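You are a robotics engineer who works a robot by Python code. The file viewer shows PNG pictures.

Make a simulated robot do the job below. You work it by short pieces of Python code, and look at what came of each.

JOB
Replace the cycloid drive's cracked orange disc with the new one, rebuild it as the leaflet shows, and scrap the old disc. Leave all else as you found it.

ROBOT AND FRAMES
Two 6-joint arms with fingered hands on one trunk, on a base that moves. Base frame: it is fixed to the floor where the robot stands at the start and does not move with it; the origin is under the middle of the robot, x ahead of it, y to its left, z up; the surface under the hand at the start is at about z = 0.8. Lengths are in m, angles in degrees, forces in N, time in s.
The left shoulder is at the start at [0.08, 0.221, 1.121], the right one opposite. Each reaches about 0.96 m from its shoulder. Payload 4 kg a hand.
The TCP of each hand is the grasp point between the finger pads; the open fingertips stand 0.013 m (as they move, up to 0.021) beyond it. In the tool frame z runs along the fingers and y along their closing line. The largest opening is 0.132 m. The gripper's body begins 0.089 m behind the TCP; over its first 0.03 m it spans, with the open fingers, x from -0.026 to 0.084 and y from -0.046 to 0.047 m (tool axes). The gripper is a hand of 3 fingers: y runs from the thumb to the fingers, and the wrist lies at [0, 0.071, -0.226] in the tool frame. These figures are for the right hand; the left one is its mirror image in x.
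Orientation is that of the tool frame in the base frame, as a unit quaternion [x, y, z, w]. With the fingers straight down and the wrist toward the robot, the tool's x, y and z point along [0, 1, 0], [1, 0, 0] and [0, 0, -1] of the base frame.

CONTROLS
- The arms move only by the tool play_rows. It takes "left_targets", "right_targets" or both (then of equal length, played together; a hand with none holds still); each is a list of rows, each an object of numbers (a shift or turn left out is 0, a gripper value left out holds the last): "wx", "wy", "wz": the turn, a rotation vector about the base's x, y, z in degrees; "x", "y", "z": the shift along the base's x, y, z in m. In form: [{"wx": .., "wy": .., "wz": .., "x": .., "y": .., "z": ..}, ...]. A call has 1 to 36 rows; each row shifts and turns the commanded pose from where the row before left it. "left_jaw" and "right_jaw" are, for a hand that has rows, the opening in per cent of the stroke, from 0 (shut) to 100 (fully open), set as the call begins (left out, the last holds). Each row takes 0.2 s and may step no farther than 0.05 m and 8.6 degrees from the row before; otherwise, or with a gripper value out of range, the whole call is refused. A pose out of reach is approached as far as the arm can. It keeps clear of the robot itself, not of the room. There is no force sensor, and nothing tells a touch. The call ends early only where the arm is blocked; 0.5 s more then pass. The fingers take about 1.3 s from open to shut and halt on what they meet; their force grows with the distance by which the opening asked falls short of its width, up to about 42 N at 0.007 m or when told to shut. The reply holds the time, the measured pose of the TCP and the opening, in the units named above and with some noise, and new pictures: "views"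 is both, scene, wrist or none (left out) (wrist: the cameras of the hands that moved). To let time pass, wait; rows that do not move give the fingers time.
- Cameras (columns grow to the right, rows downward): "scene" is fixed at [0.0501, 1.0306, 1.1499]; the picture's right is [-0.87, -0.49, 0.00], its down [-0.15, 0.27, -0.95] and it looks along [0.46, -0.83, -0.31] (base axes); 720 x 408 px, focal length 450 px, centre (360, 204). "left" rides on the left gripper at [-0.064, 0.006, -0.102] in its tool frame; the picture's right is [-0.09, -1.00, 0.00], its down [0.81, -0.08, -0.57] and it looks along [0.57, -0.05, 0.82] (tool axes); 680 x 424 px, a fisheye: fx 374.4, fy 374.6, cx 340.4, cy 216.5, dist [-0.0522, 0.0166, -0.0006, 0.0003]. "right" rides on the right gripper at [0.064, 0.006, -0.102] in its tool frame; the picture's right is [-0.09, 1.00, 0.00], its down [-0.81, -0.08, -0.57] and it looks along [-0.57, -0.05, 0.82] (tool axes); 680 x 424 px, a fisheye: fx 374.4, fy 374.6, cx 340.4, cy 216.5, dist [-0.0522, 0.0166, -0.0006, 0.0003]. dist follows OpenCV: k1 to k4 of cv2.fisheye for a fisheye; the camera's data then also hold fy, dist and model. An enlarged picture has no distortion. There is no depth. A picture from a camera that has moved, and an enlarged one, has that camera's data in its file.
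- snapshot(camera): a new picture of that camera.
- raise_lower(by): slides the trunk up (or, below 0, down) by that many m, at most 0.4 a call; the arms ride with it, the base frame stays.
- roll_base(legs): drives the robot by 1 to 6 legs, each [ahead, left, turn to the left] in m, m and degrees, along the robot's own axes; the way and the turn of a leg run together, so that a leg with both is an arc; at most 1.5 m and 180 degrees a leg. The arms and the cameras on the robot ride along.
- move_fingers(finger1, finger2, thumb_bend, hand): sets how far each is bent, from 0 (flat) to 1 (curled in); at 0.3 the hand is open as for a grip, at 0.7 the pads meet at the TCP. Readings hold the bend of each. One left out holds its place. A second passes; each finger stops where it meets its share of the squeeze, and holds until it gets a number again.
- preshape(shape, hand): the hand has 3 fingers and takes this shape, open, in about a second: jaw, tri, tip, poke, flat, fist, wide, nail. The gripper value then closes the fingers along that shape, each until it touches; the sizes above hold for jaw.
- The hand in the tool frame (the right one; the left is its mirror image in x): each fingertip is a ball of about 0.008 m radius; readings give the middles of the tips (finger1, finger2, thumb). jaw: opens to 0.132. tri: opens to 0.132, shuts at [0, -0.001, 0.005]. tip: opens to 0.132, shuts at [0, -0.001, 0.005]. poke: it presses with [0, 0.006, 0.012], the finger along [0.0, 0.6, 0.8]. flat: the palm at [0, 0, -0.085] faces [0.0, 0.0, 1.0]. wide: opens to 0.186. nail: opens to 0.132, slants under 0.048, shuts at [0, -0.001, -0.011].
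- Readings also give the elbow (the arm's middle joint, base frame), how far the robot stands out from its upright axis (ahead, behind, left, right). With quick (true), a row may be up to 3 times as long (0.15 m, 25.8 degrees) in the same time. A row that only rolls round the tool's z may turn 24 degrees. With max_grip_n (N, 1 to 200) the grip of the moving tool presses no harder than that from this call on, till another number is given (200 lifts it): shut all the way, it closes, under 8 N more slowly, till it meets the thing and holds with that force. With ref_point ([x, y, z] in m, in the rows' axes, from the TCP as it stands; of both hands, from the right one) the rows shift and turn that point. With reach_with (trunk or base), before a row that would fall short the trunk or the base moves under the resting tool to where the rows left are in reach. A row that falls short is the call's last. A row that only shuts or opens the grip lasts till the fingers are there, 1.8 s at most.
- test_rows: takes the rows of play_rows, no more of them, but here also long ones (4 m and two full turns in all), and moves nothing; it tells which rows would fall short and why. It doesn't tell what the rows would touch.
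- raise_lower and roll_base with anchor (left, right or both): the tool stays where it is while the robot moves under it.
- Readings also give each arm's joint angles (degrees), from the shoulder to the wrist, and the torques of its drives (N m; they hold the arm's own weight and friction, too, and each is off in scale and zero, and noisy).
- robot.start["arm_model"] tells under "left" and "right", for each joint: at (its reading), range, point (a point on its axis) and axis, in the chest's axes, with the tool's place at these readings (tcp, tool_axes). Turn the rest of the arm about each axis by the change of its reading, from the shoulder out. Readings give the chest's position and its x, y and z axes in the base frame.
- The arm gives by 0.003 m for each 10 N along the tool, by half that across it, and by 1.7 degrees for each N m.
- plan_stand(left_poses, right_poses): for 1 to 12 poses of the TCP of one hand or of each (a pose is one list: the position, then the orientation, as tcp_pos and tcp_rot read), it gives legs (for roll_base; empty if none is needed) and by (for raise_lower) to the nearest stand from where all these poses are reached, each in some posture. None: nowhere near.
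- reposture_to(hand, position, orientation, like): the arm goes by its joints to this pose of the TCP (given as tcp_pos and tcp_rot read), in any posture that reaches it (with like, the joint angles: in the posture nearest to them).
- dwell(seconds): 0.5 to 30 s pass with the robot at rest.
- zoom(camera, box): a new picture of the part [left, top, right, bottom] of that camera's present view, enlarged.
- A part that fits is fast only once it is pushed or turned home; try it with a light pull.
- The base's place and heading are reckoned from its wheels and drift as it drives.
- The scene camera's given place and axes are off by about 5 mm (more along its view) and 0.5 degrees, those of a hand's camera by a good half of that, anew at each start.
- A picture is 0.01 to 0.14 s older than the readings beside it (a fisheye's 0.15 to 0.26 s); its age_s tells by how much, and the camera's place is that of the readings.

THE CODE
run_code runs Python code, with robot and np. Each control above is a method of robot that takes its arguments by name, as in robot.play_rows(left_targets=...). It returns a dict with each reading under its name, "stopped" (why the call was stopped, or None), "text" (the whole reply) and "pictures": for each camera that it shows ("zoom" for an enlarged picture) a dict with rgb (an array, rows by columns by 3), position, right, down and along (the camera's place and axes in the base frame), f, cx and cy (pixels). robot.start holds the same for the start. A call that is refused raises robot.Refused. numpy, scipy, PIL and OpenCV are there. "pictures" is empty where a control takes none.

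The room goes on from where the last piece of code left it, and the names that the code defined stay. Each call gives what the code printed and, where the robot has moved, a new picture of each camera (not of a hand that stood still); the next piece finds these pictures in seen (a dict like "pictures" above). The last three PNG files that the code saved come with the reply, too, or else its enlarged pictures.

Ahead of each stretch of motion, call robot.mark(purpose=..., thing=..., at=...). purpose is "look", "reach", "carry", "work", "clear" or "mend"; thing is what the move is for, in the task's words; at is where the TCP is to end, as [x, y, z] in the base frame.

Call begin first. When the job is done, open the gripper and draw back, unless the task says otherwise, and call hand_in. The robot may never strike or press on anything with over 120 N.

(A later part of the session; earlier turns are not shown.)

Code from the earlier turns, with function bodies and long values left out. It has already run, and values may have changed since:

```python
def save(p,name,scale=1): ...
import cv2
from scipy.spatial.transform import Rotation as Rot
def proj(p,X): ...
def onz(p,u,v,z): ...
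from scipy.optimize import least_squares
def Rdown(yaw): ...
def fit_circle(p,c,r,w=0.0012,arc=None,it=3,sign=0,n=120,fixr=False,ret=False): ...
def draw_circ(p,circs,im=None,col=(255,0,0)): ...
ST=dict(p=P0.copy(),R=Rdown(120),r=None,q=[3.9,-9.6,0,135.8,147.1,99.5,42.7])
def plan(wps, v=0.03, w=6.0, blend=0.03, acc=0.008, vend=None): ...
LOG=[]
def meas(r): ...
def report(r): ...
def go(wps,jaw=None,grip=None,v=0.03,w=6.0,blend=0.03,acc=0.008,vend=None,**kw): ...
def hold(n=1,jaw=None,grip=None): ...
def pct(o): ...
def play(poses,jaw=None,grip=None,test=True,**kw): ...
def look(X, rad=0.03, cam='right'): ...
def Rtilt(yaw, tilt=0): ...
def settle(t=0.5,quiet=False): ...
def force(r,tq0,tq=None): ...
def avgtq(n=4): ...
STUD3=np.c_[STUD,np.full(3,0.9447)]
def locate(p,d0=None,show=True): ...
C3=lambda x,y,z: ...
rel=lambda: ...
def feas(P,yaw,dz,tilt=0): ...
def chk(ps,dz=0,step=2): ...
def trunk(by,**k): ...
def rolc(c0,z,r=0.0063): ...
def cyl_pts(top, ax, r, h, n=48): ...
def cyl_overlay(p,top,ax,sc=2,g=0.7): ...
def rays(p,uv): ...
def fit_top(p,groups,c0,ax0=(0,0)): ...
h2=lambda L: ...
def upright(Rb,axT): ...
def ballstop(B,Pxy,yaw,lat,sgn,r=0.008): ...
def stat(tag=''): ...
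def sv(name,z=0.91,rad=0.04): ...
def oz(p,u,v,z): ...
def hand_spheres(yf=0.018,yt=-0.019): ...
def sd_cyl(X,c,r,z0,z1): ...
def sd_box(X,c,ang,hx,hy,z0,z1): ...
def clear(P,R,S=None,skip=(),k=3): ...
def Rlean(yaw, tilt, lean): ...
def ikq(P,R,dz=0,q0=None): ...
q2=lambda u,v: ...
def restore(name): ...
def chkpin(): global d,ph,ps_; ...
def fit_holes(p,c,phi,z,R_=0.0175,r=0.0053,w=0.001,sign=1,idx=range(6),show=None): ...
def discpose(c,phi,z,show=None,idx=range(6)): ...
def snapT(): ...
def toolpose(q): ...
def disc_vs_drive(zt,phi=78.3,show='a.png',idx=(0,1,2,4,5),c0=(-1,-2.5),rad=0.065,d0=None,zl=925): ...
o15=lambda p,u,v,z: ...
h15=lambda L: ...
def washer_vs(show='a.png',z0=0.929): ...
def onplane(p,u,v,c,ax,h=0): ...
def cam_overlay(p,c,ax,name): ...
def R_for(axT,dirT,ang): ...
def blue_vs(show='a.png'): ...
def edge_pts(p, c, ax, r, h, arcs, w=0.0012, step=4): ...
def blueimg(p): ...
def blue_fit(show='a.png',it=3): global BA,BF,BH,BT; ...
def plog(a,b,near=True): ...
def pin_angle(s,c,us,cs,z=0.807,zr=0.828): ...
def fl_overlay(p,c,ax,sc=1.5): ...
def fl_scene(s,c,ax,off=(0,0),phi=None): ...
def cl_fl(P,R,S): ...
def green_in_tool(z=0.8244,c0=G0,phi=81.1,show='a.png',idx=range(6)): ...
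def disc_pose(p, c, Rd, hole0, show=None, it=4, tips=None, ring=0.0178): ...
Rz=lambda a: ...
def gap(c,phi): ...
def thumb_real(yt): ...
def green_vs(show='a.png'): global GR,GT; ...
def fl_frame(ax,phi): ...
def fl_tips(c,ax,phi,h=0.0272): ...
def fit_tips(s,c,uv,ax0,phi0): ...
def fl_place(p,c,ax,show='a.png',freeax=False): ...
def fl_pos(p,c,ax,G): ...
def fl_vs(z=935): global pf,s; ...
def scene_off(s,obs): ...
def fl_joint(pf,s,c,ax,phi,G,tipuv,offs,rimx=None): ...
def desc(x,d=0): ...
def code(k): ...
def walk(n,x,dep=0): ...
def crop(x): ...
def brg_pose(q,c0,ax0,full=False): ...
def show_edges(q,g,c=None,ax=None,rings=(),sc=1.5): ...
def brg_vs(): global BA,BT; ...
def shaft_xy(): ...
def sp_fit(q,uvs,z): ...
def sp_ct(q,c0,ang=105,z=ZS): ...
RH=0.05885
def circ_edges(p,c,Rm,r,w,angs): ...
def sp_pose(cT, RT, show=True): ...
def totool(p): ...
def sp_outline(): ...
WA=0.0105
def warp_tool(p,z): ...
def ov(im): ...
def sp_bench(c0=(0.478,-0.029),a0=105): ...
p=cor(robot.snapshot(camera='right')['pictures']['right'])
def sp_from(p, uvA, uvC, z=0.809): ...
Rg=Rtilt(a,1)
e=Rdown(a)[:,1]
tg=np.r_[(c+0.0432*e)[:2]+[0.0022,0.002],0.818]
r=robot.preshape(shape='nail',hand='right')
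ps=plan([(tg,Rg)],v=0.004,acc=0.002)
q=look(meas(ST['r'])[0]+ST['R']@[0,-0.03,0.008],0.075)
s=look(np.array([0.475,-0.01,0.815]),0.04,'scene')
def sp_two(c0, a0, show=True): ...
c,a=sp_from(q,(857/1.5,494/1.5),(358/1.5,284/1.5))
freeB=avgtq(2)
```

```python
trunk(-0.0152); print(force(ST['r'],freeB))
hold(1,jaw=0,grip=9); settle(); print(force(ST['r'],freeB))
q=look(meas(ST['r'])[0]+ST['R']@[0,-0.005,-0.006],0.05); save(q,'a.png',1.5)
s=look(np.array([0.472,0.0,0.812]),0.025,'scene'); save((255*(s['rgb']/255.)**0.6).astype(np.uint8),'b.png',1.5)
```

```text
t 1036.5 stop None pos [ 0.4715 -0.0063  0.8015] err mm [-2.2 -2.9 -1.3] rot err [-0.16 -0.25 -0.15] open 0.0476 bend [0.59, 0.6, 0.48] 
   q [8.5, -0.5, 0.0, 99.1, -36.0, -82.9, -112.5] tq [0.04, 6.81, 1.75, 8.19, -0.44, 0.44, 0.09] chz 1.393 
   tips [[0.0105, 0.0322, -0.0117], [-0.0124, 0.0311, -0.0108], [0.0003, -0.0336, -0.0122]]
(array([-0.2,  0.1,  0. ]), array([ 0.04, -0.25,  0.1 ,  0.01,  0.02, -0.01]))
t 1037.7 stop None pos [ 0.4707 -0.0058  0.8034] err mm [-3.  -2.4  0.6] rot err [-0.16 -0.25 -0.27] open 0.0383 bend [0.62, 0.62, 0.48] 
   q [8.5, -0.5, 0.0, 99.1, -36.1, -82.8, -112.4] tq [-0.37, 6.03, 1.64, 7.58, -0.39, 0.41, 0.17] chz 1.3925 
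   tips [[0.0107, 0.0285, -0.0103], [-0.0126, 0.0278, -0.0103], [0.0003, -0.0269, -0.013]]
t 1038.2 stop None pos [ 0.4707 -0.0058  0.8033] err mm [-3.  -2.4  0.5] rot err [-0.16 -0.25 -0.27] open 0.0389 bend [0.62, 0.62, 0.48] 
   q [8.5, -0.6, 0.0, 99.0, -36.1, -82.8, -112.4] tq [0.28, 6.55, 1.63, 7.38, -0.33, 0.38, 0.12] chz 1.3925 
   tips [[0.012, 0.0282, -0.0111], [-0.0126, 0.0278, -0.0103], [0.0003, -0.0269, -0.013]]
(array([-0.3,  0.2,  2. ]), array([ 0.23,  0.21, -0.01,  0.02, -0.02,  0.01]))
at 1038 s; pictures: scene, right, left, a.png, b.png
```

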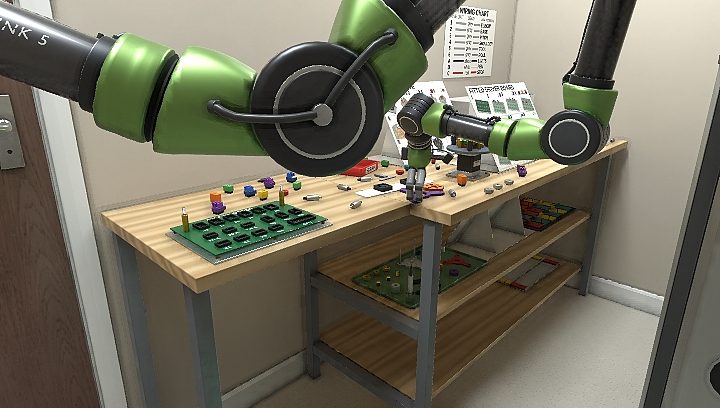

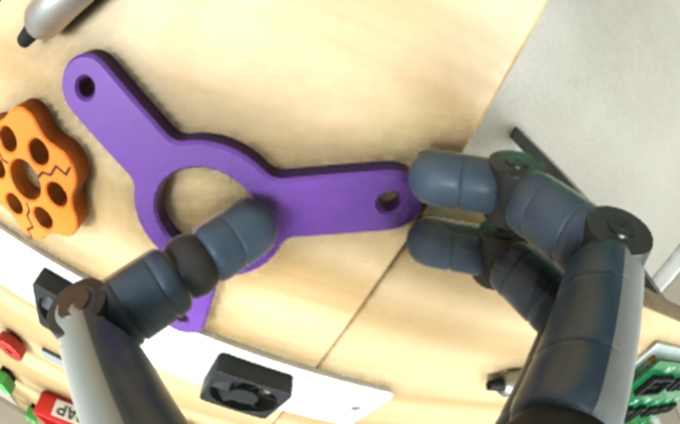

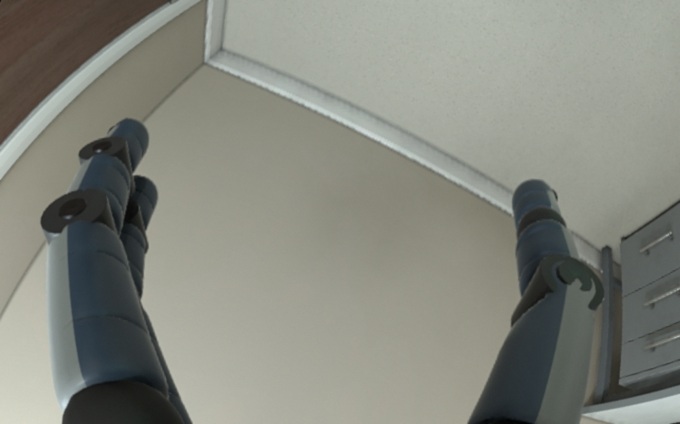

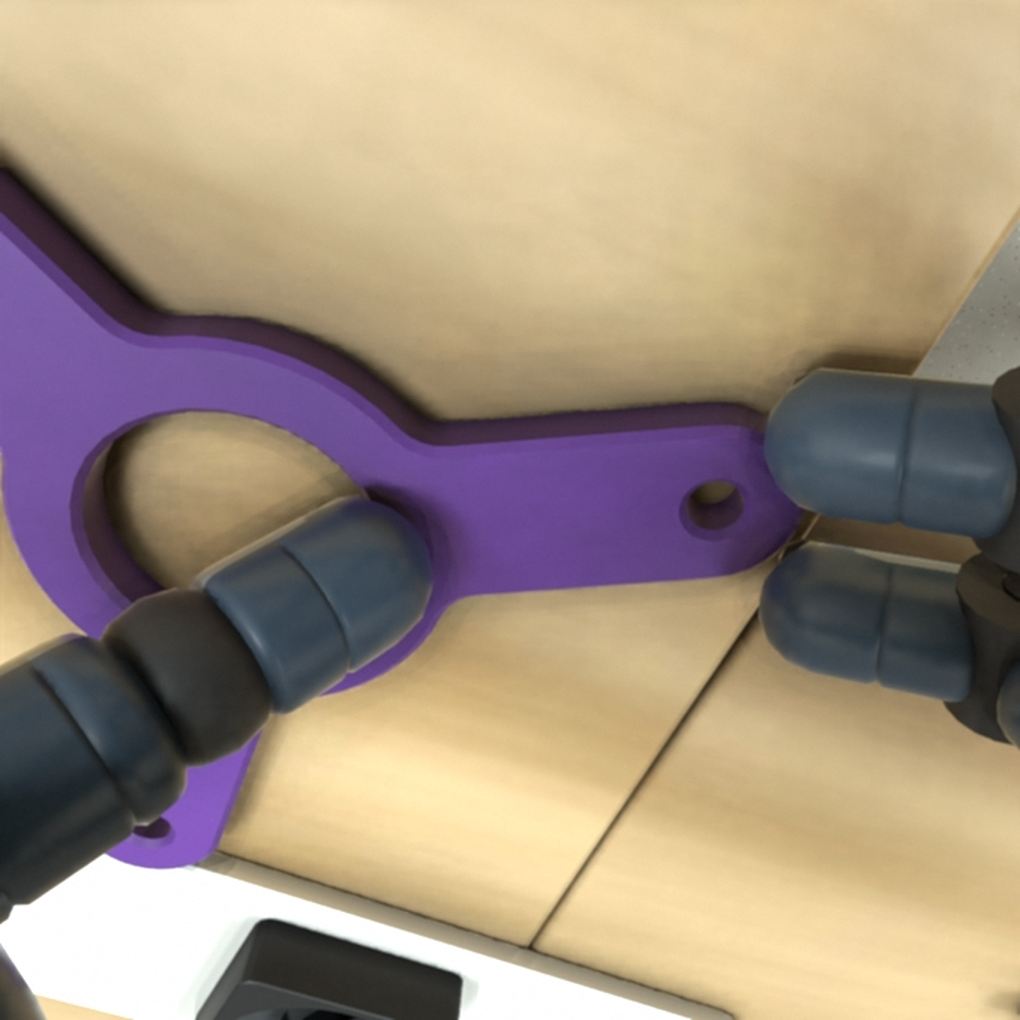

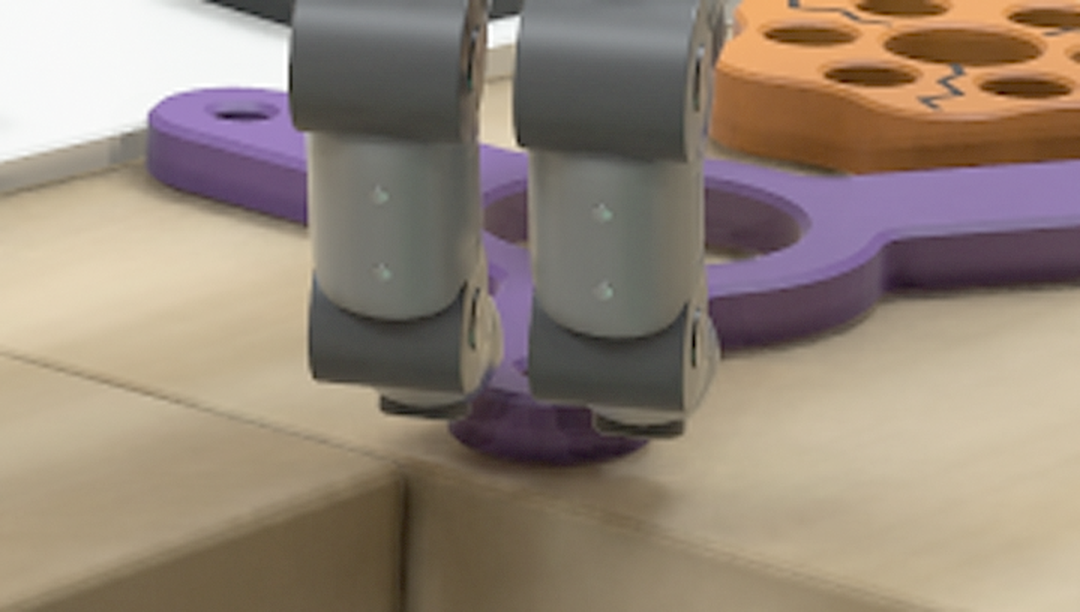

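```python
robot.mark(purpose='carry',thing='purple spider',at=[0.4224,-0.284,0.943])
go([(ST['p']+[0,0,0.011],None)],v=0.003,acc=0.0015); settle(0.5); print(force(ST['r'],freeB))
q=look(meas(ST['r'])[0]+ST['R']@[0,-0.03,-0.006],0.075); save(q,'a.png',1.5)
s=look(np.array([0.478,-0.025,0.818]),0.04,'scene'); save((255*(s['rgb']/255.)**0.6).astype(np.uint8),'b.png',1.5)
```

```text
t 1039.6 stop None pos [ 0.4721 -0.0061  0.8129] err mm [-1.6 -2.7 -0.9] rot err [-0.16 -0.25 -0.15] open 0.0386 bend [0.62, 0.62, 0.48] 
   q [8.6, -0.4, 0.0, 100.7, -35.9, -84.2, -113.5] tq [0.4, 7.41, 1.74, 8.59, -0.42, 0.36, 0.01] chz 1.3925 
   tips [[0.012, 0.0282, -0.0111], [-0.0122, 0.0265, -0.0115], [-0.0001, -0.0276, -0.0133]]
t 1040.1 stop None pos [ 0.4722 -0.0061  0.813 ] err mm [-1.5 -2.7 -0.8] rot err [-0.16 -0.25 -0.15] open 0.0386 bend [0.62, 0.62, 0.48] 
   q [8.6, -0.4, 0.0, 100.7, -35.9, -84.2, -113.5] tq [0.14, 7.31, 1.65, 8.16, -0.42, 0.44, 0.0] chz 1.3925 
   tips [[0.012, 0.0282, -0.0111], [-0.0122, 0.0265, -0.0115], [-0.0001, -0.0276, -0.0133]]
(array([-0. ,  0. , -0.4]), array([ 0.13,  0.21, -0.04,  0.05,  0.05, -0.09]))
at 1040 s; pictures: scene, right, a.png, b.png
```

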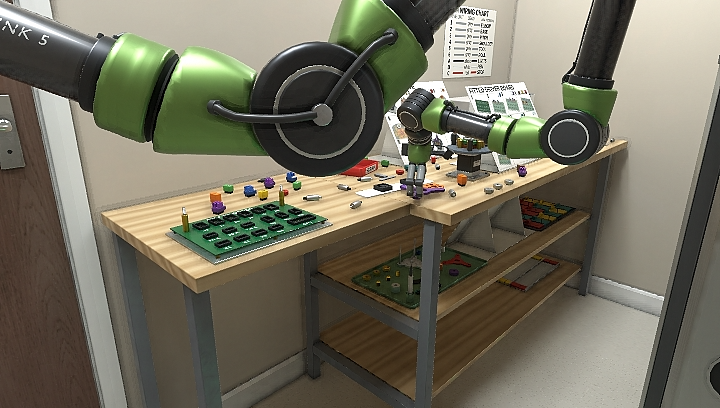

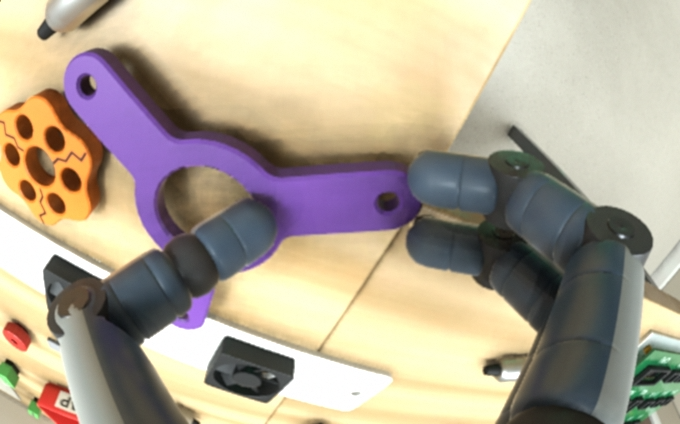

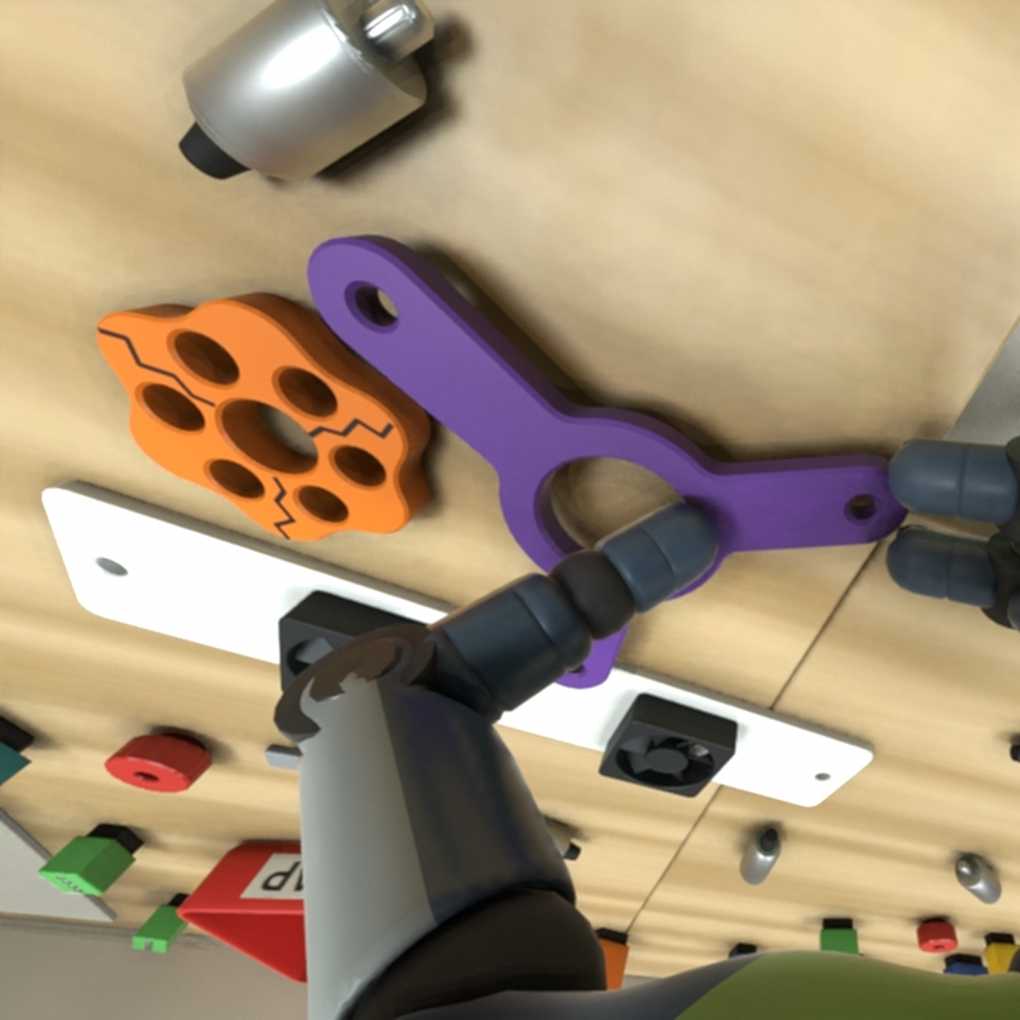

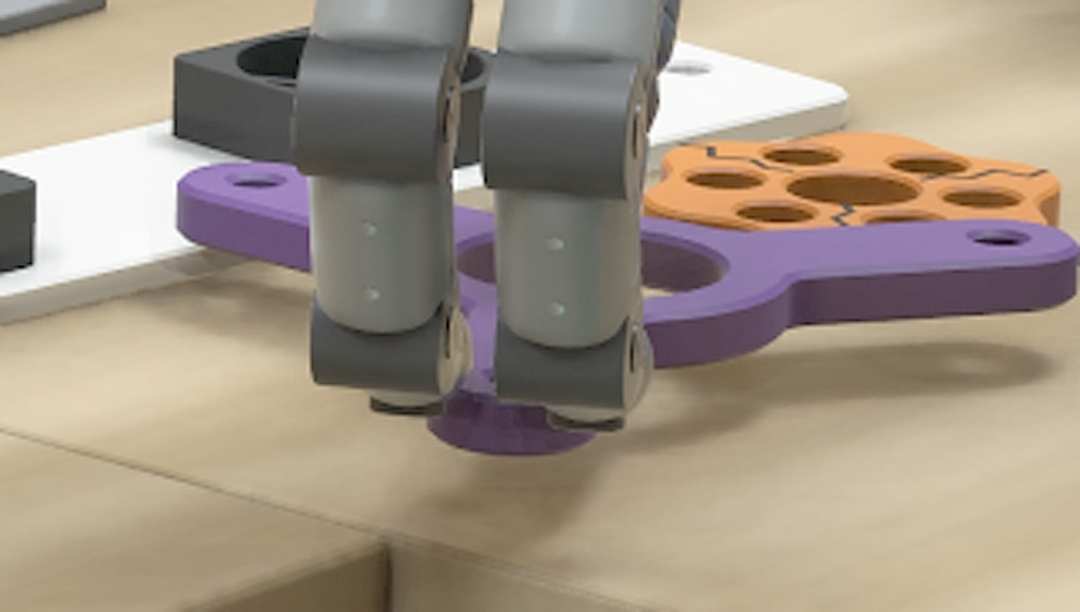

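```python
c,a=sp_from(q,(861/1.5,508/1.5),(371/1.5,304/1.5),z=0.818); print(c,a)
cT,eA=sp_two(c,a,False)
P0,R0=meas(ST['r']); up=R0.T@np.array([0,0,1.]); RT=np.c_[eA,np.cross(up,eA),up]
def sp_pose(cT,RT,show='a.png',ws=(0.0012,0.0007,0.0004,0.0004)):
    # spider frame: x along the held arm, z up; pose kept in the tool frame; one enlarged picture per feature
    P0,R0=meas(ST['r']); loc=[np.array([RH*np.cos(a),RH*np.sin(a),0]) for a in np.radians([0,120,240])]+[np.zeros(3)]
    pics=[totool(look(P0+R0@(cT+RT@l),r_)) for l,r_ in zip(loc,(0.015,0.015,0.015,0.03))]
    # (picture, centre, radius, depth, angles, radius group)
    FE=[(0,loc[0],0.00445,0,np.arange(0,360,6),0),(1,loc[1],0.00445,0,np.arange(0,360,6),0),(3,loc[3],0.0187,0,np.arange(50,215,3),1),
        (1,loc[1],WA-0.001,0,np.arange(40,150,4),2),(0,loc[0],WA-0.001,0,np.arange(60,92,4),2),(2,loc[2],WA-0.001,0,np.arange(215,325,4),2),(2,loc[2],0.00445,0,np.arange(200,360,8),0)]
    dr=np.zeros(3)
    for w in ws:
        E=[circ_edges(pics[i],cT+RT@l,RT,r_+dr[g]/1e3,w,an) for i,l,r_,h,an,g in FE]
        def res(x):
            c=cT+x[:3]/1e3; Rm=RT@Rot.from_rotvec(x[3:6]/100).as_matrix(); out=[]
            for (i,l,r_,h,an,g),uv_ in zip(FE,E):
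                if len(uv_)==0: continue
                p=pics[i]; D=rays(p,uv_); O=p['position']; cc=c+Rm@l; n=Rm[:,2]; t=((cc-O)@n)/(D@n); X=O+D*t[:,None]
                out+=list((np.linalg.norm(X-cc,axis=1)-r_)*1e3-x[6+g])
            return np.r_[out,x[6:]*0.3]
        s=least_squares(res,np.r_[np.zeros(6),dr],loss='cauchy',f_scale=0.08); dr=s.x[6:]
        cT=cT+s.x[:3]/1e3; RT=RT@Rot.from_rotvec(s.x[3:6]/100).as_matrix()
    print('hub in tool',(cT*1e3).round(2),'arm',RT[:,0].round(4),'up',RT[:,2].round(4),'dr',dr.round(2),'rms',np.sqrt(np.median(s.fun**2)).round(3),'inl',np.mean(np.abs(s.fun)<0.15).round(2))
    if show:
        ims=[p['rgb'].copy() for p in pics]
        for (i,l,r_,h,an,g) in FE:
            t=np.radians(an)
            for u,v in proj(pics[i],cT+RT@l+(r_+dr[g]/1e3)*(np.outer(np.cos(t),RT[:,0])+np.outer(np.sin(t),RT[:,1]))): cv2.circle(ims[i],(int(u),int(v)),1,(255,255,0),-1)
        ims=[cv2.resize(im,(680,680)) for im in ims]
        save(np.vstack([np.hstack(ims[:2]),np.hstack(ims[2:])]),show,0.9)
    return cT,RT
cT,RT=sp_pose(cT,RT); print('up in base',R0@RT[:,2])
```

```text
[ 0.4815 -0.0487  0.8183] 102.19572521263285
4.15 0.84 | 4.35 0.89 | hub [  0.7 -43.9  -5.6] hole A [-0.3 14.9 -4.8] arm dir [-0.017  1.     0.014]
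hub in tool [  0.99 -43.62  -5.68] arm [-0.0055  0.9999 -0.0095] up [-0.0062 -0.0095 -0.9999] dr [0.02 0.13 0.44] rms 0.027 inl 0.85
up in base [ 0.0078 -0.022   0.9997]
at 1040 s; pictures: a.png
```

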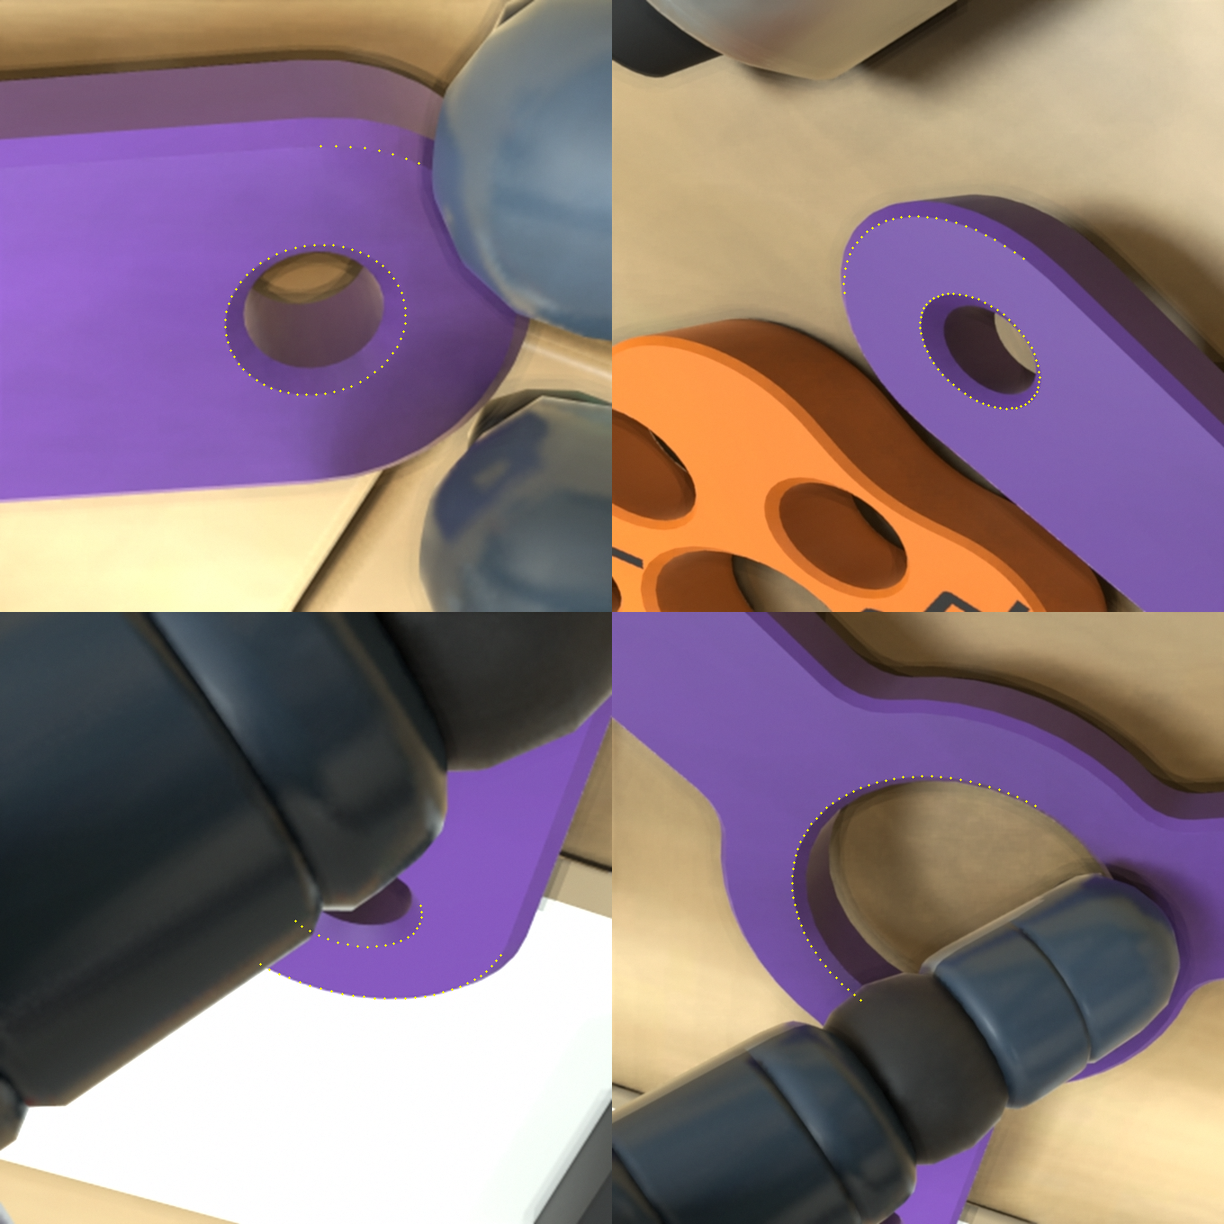

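```python
SC=np.array(STUD3).mean(0); aS=104.96
Rs=Rot.from_euler('z',aS,degrees=True).as_matrix()@RT.T
tg=np.r_[SC[:2],0.9590]-Rs@cT+[0.0013,0.0018,0.0005]; print(tg)
trunk(0.14)
P=ST['p'].copy()
ps=plan([(np.r_[P[:2]+[-0.008,-0.05],0.985],Rs),(np.r_[tg[:2],0.985],Rs),(tg,Rs)],v=0.022,acc=0.004,vend=0.003,blend=0.025)
print(len(ps),chk(ps))
play(ps); settle()
cT,RT=sp_pose(cT,RT)
def sp_vs():
    p=look(C3(0,5,935),0.08); d=locate(p); P,R=toolpose(p); c=P+R@cT-d; Rw=R@RT
    H=[c+Rw@np.array([RH*np.cos(a),RH*np.sin(a),-0.008]) for a in np.radians([0,240,120])]
    print('hub',((c-np.r_[SC[:2],0])*1e3).round(2),'ang',np.degrees(np.arctan2(Rw[1,0],Rw[0,0])).round(2),'up',Rw[:,2].round(4))
    for n,h,s_ in zip('ABC',H,STUD3): print('   ',n,((h-s_)*1e3).round(2))
    return p,c,Rw
p,c,Rw=sp_vs(); save(p,'b.png',1.5)
s=look(C3(0,0,945),0.042,'scene'); save((255*(s['rgb']/255.)**0.6).astype(np.uint8),'c.png',2)
```

```text
[ 0.4243 -0.2815  0.9534]
t 1042.5 stop None pos [ 0.4731 -0.0061  0.9524] err mm [-0.6 -2.7 -1.4] rot err [-0.16 -0.25 -0.15] open 0.039 bend [0.62, 0.62, 0.48] 
   q [8.5, -0.4, 0.0, 100.7, -35.9, -84.3, -113.4] tq [0.06, 6.99, 1.25, 8.49, -0.46, 0.32, 0.03] chz 1.5327 
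   tips [[0.012, 0.0282, -0.0111], [-0.0122, 0.0265, -0.0115], [-0.0001, -0.0276, -0.0133]]
21 [(100, -84, 0.0), (101, -83, 0.0), (104, -82, 0.0), (103, -79, 0.0), (102, -76, 0.0), (99, -73, 0.0), (96, -70, 0.0), (92, -68, 0.0), (88, -65, 0.0), (85, -62, 0.0), (84, -61, 0.0), (84, -61, 0.0)]
t 1046.9 stop None pos [ 0.423  -0.2847  0.9538] err mm [-1.3 -3.2  0.4] rot err [ 0.04 -0.03 -0.22] open 0.039 bend [0.62, 0.62, 0.48] 
   q [45.7, 12.5, 0.0, 84.7, -20.4, -61.8, -146.9] tq [-0.26, 12.09, 1.29, 8.2, -0.37, 0.76, 0.16] chz 1.5319 
   tips [[0.012, 0.0282, -0.0111], [-0.0122, 0.0265, -0.0115], [-0.0001, -0.0276, -0.0133]]
t 1047.4 stop None pos [ 0.4233 -0.2848  0.953 ] err mm [-1.  -3.3 -0.4] rot err [-0.06 -0.16 -0.22] open 0.039 bend [0.62, 0.62, 0.48] 
   q [45.6, 12.4, 0.0, 84.7, -20.5, -61.7, -146.8] tq [-0.13, 10.87, 1.7, 8.47, -0.3, 0.72, 0.1] chz 1.5319 
   tips [[0.012, 0.0282, -0.0111], [-0.0122, 0.0265, -0.0115], [-0.0001, -0.0276, -0.0133]]
hub in tool [  0.97 -43.55  -5.96] arm [-0.0071  1.     -0.0055] up [-0.0075 -0.0056 -1.    ] dr [0.02 0.17 0.45] rms 0.025 inl 0.85
locate [-0.21  0.75  0.14] ['p0', 'p1', 'p2', 'p5', 's1'] rms 0.07
hub [  1.18  -0.63 958.32] ang 104.57 up [-0.0053  0.0043  0.9999]
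    A [ 1.58 -0.65  5.3 ]
    B [ 1.11 -1.06  5.99]
    C [ 0.96 -0.3   5.57]
at 1047 s; pictures: scene, right, left, a.png, b.png, c.png
```

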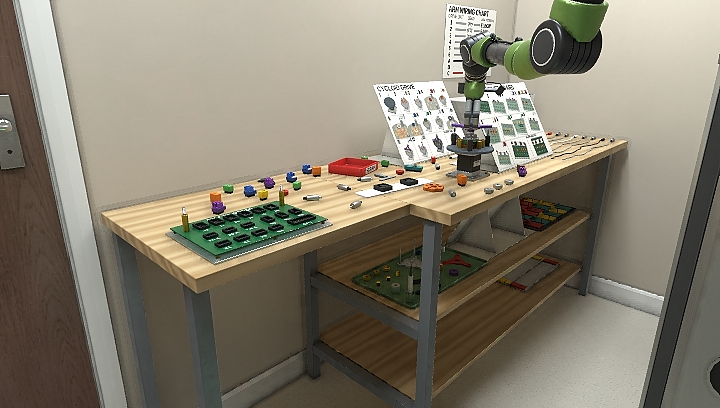

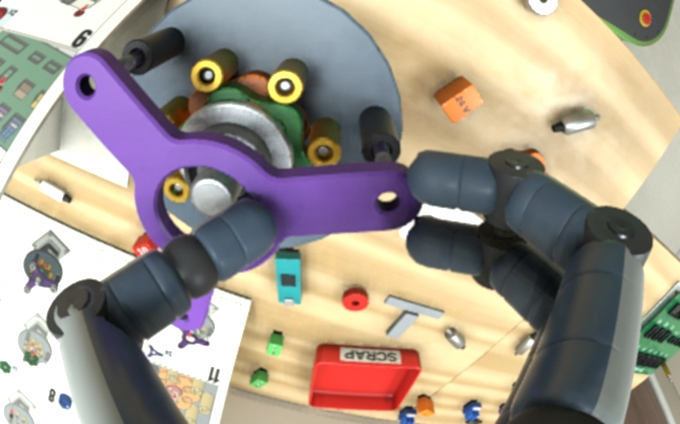

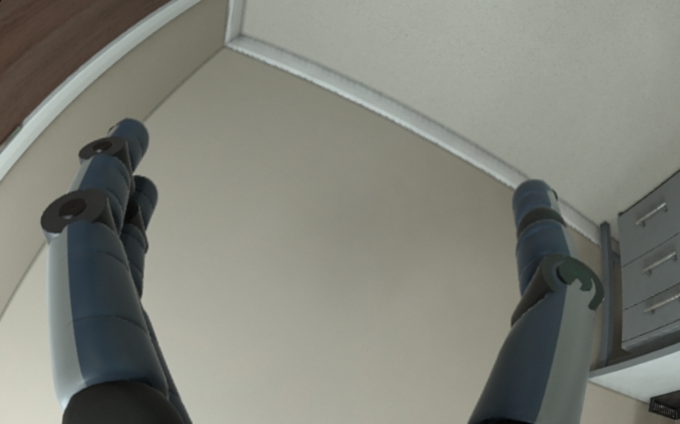

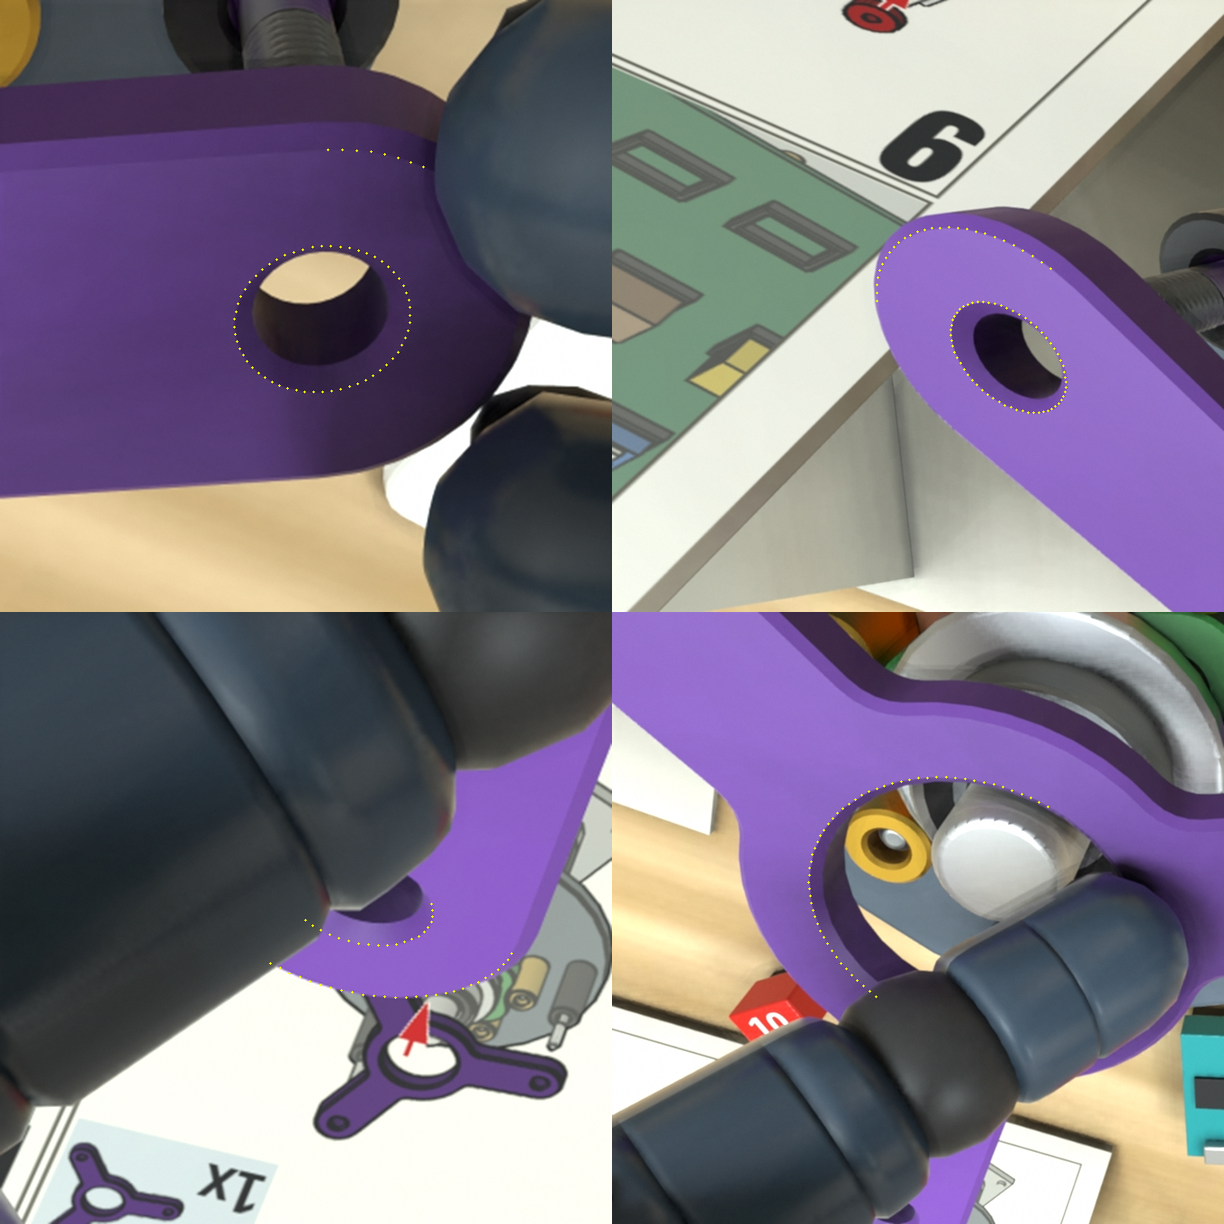

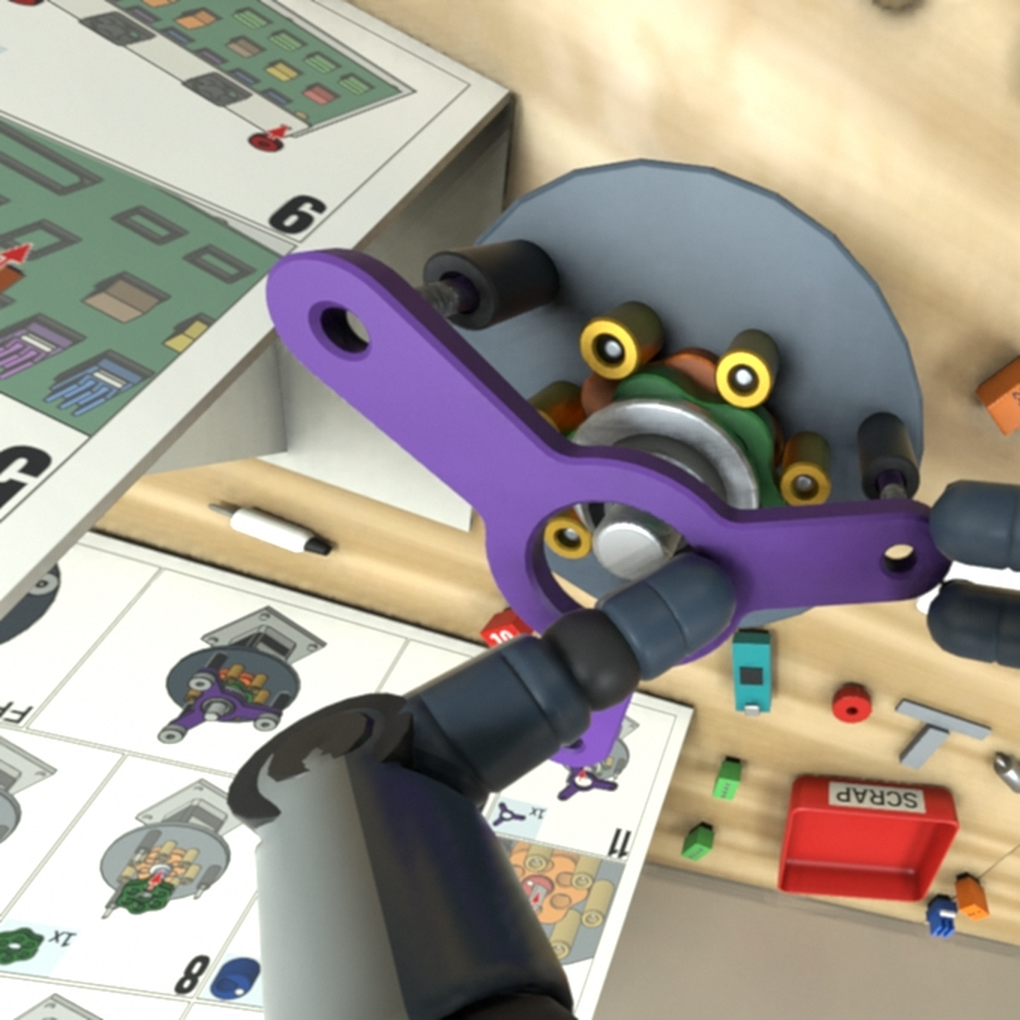

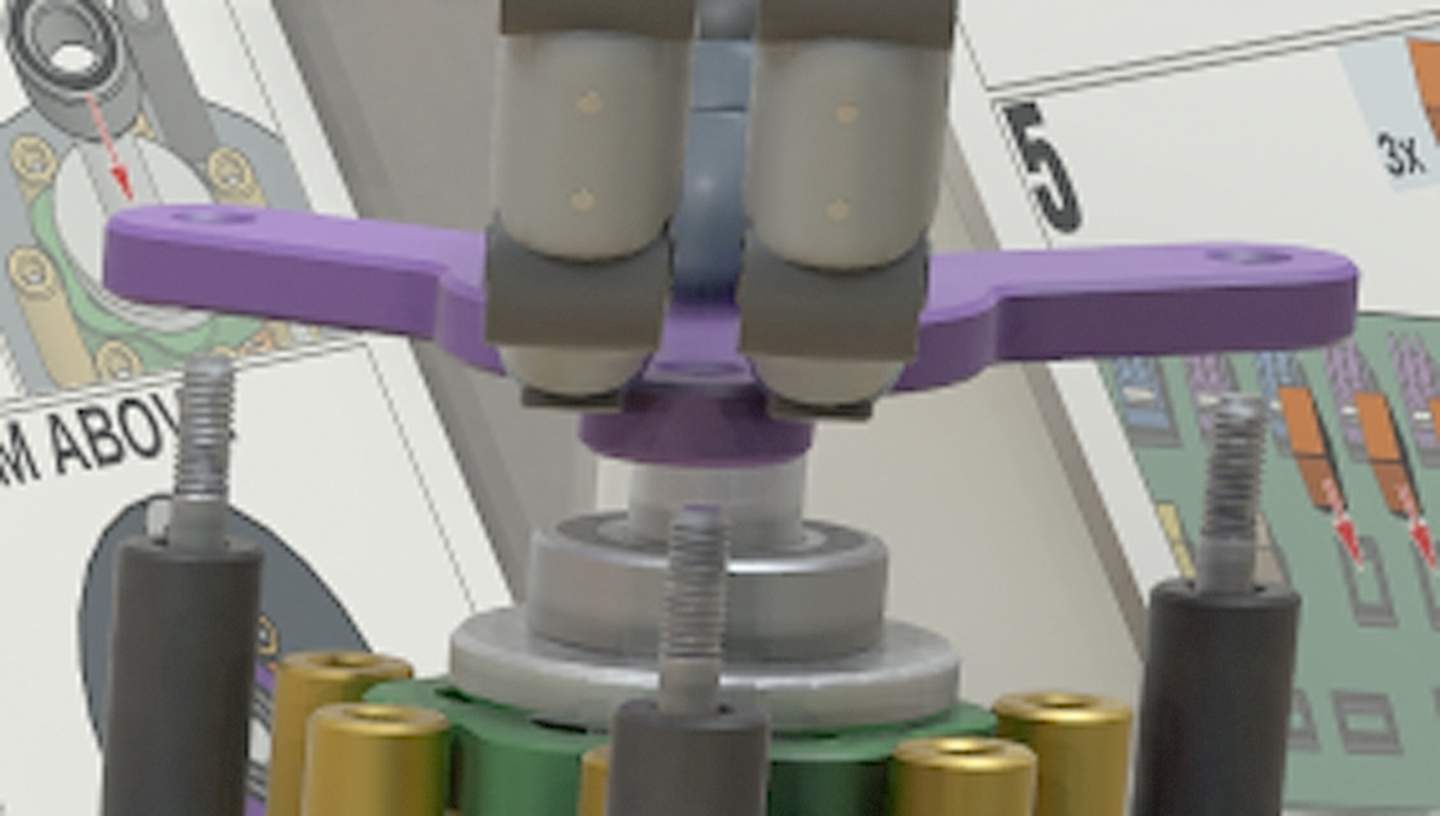

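```python
dR=Rot.from_euler('z',0.35,degrees=True).as_matrix(); piv=ST['p']+ST['R']@cT
P1=piv+[-0.0011,0.0008,-0.003]+dR@(ST['p']-piv)
go([(P1,dR@ST['R'])],v=0.002,w=1,acc=0.002); settle()
p,c,Rw=sp_vs(); freeD=avgtq(2)
s=look(C3(0,0,945),0.042,'scene'); save((255*(s['rgb']/255.)**0.6).astype(np.uint8),'c.png',2)
```

```text
t 1048.6 stop None pos [ 0.4211 -0.2845  0.9487] err mm [-1.8 -3.7 -1.7] rot err [ 0.15 -0.01 -0.11] open 0.039 bend [0.62, 0.62, 0.48] 
   q [45.9, 12.1, 0.0, 84.5, -20.1, -61.1, -147.4] tq [-0.39, 10.86, 1.4, 8.57, -0.3, 0.6, 0.12] chz 1.5319 
   tips [[0.012, 0.0282, -0.0111], [-0.0122, 0.0265, -0.0115], [-0.0001, -0.0276, -0.0133]]
t 1049.1 stop None pos [ 0.4212 -0.2844  0.9488] err mm [-1.7 -3.6 -1.6] rot err [ 0.15 -0.01 -0.11] open 0.039 bend [0.62, 0.62, 0.48] 
   q [45.9, 12.1, 0.0, 84.5, -20.1, -61.2, -147.4] tq [-0.18, 11.59, 1.25, 8.34, -0.24, 0.69, 0.08] chz 1.5319 
   tips [[0.012, 0.0282, -0.0111], [-0.0122, 0.0265, -0.0115], [-0.0001, -0.0276, -0.0133]]
locate [0.25 1.05 0.91] ['p0', 'p1', 'p2', 'p5'] rms 0.11
hub [ -0.25  -0.13 954.19] ang 105.1 up [-0.0016  0.005   0.9999]
    A [-0.4  -0.28  1.19]
    B [-0.2  -0.04  1.66]
    C [-0.11 -0.18  1.64]
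at 1050 s; pictures: scene, right, c.png
```

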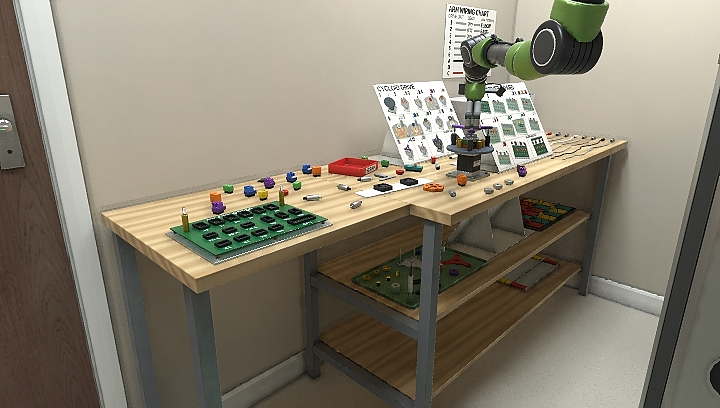

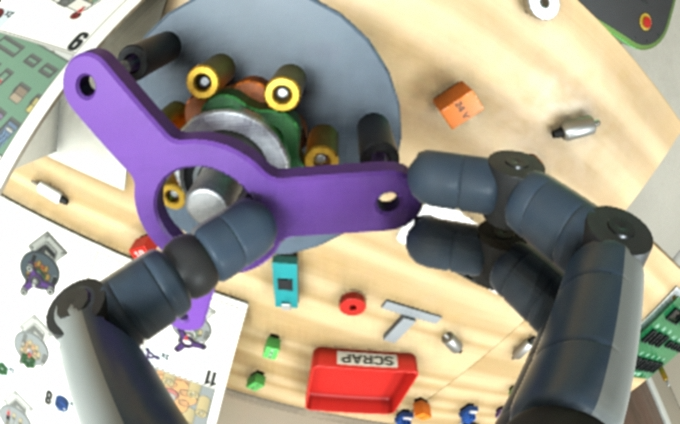

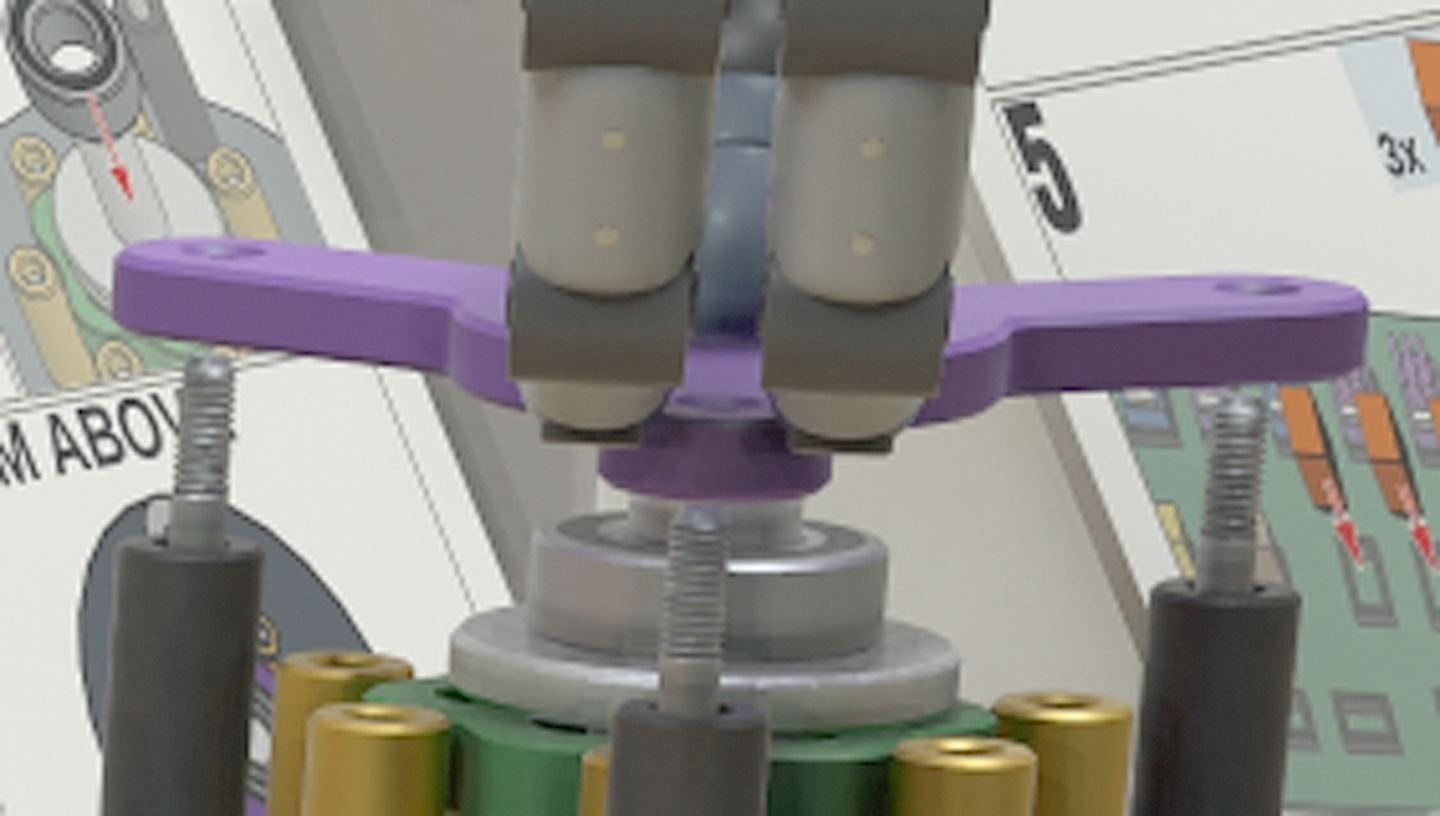

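```python
go([(ST['p']+[0.0006,0.0003,-0.001],None)],v=0.001,acc=0.001)
trunk(-0.0048); print(force(ST['r'],freeD))
s=look(C3(0,0,945),0.042,'scene'); save((255*(s['rgb']/255.)**0.6).astype(np.uint8),'c.png',2)
q=look(C3(0,5,945),0.075); save(q,'a.png',1.5)
```

```text
t 1050.5 stop None pos [ 0.4214 -0.2846  0.9483] err mm [-2.1 -4.1 -1.1] rot err [ 0.15 -0.01 -0.11] open 0.039 bend [0.62, 0.62, 0.48] 
   q [45.9, 12.2, 0.0, 84.4, -20.1, -61.1, -147.4] tq [0.0, 12.02, 1.5, 8.18, -0.33, 0.75, 0.14] chz 1.5319 
   tips [[0.012, 0.0282, -0.0111], [-0.0122, 0.0265, -0.0115], [-0.0001, -0.0276, -0.0133]]
t 1051.3 stop None pos [ 0.4215 -0.2851  0.9439] err mm [-2.  -4.6 -0.7] rot err [ 0.15 -0.01 -0.11] open 0.0391 bend [0.62, 0.62, 0.48] 
   q [45.9, 12.2, 0.0, 84.3, -20.1, -61.0, -147.4] tq [0.55, 11.39, 1.39, 8.58, -0.2, 0.77, 0.06] chz 1.5283 
   tips [[0.012, 0.0282, -0.0111], [-0.0122, 0.0265, -0.0115], [-0.0001, -0.0276, -0.0133]]
(array([-0.3,  0.8,  0.8]), array([ 0.58, -0.12,  0.13,  0.11,  0.01, -0.02]))
at 1051 s; pictures: scene, right, left, c.png, a.png
```

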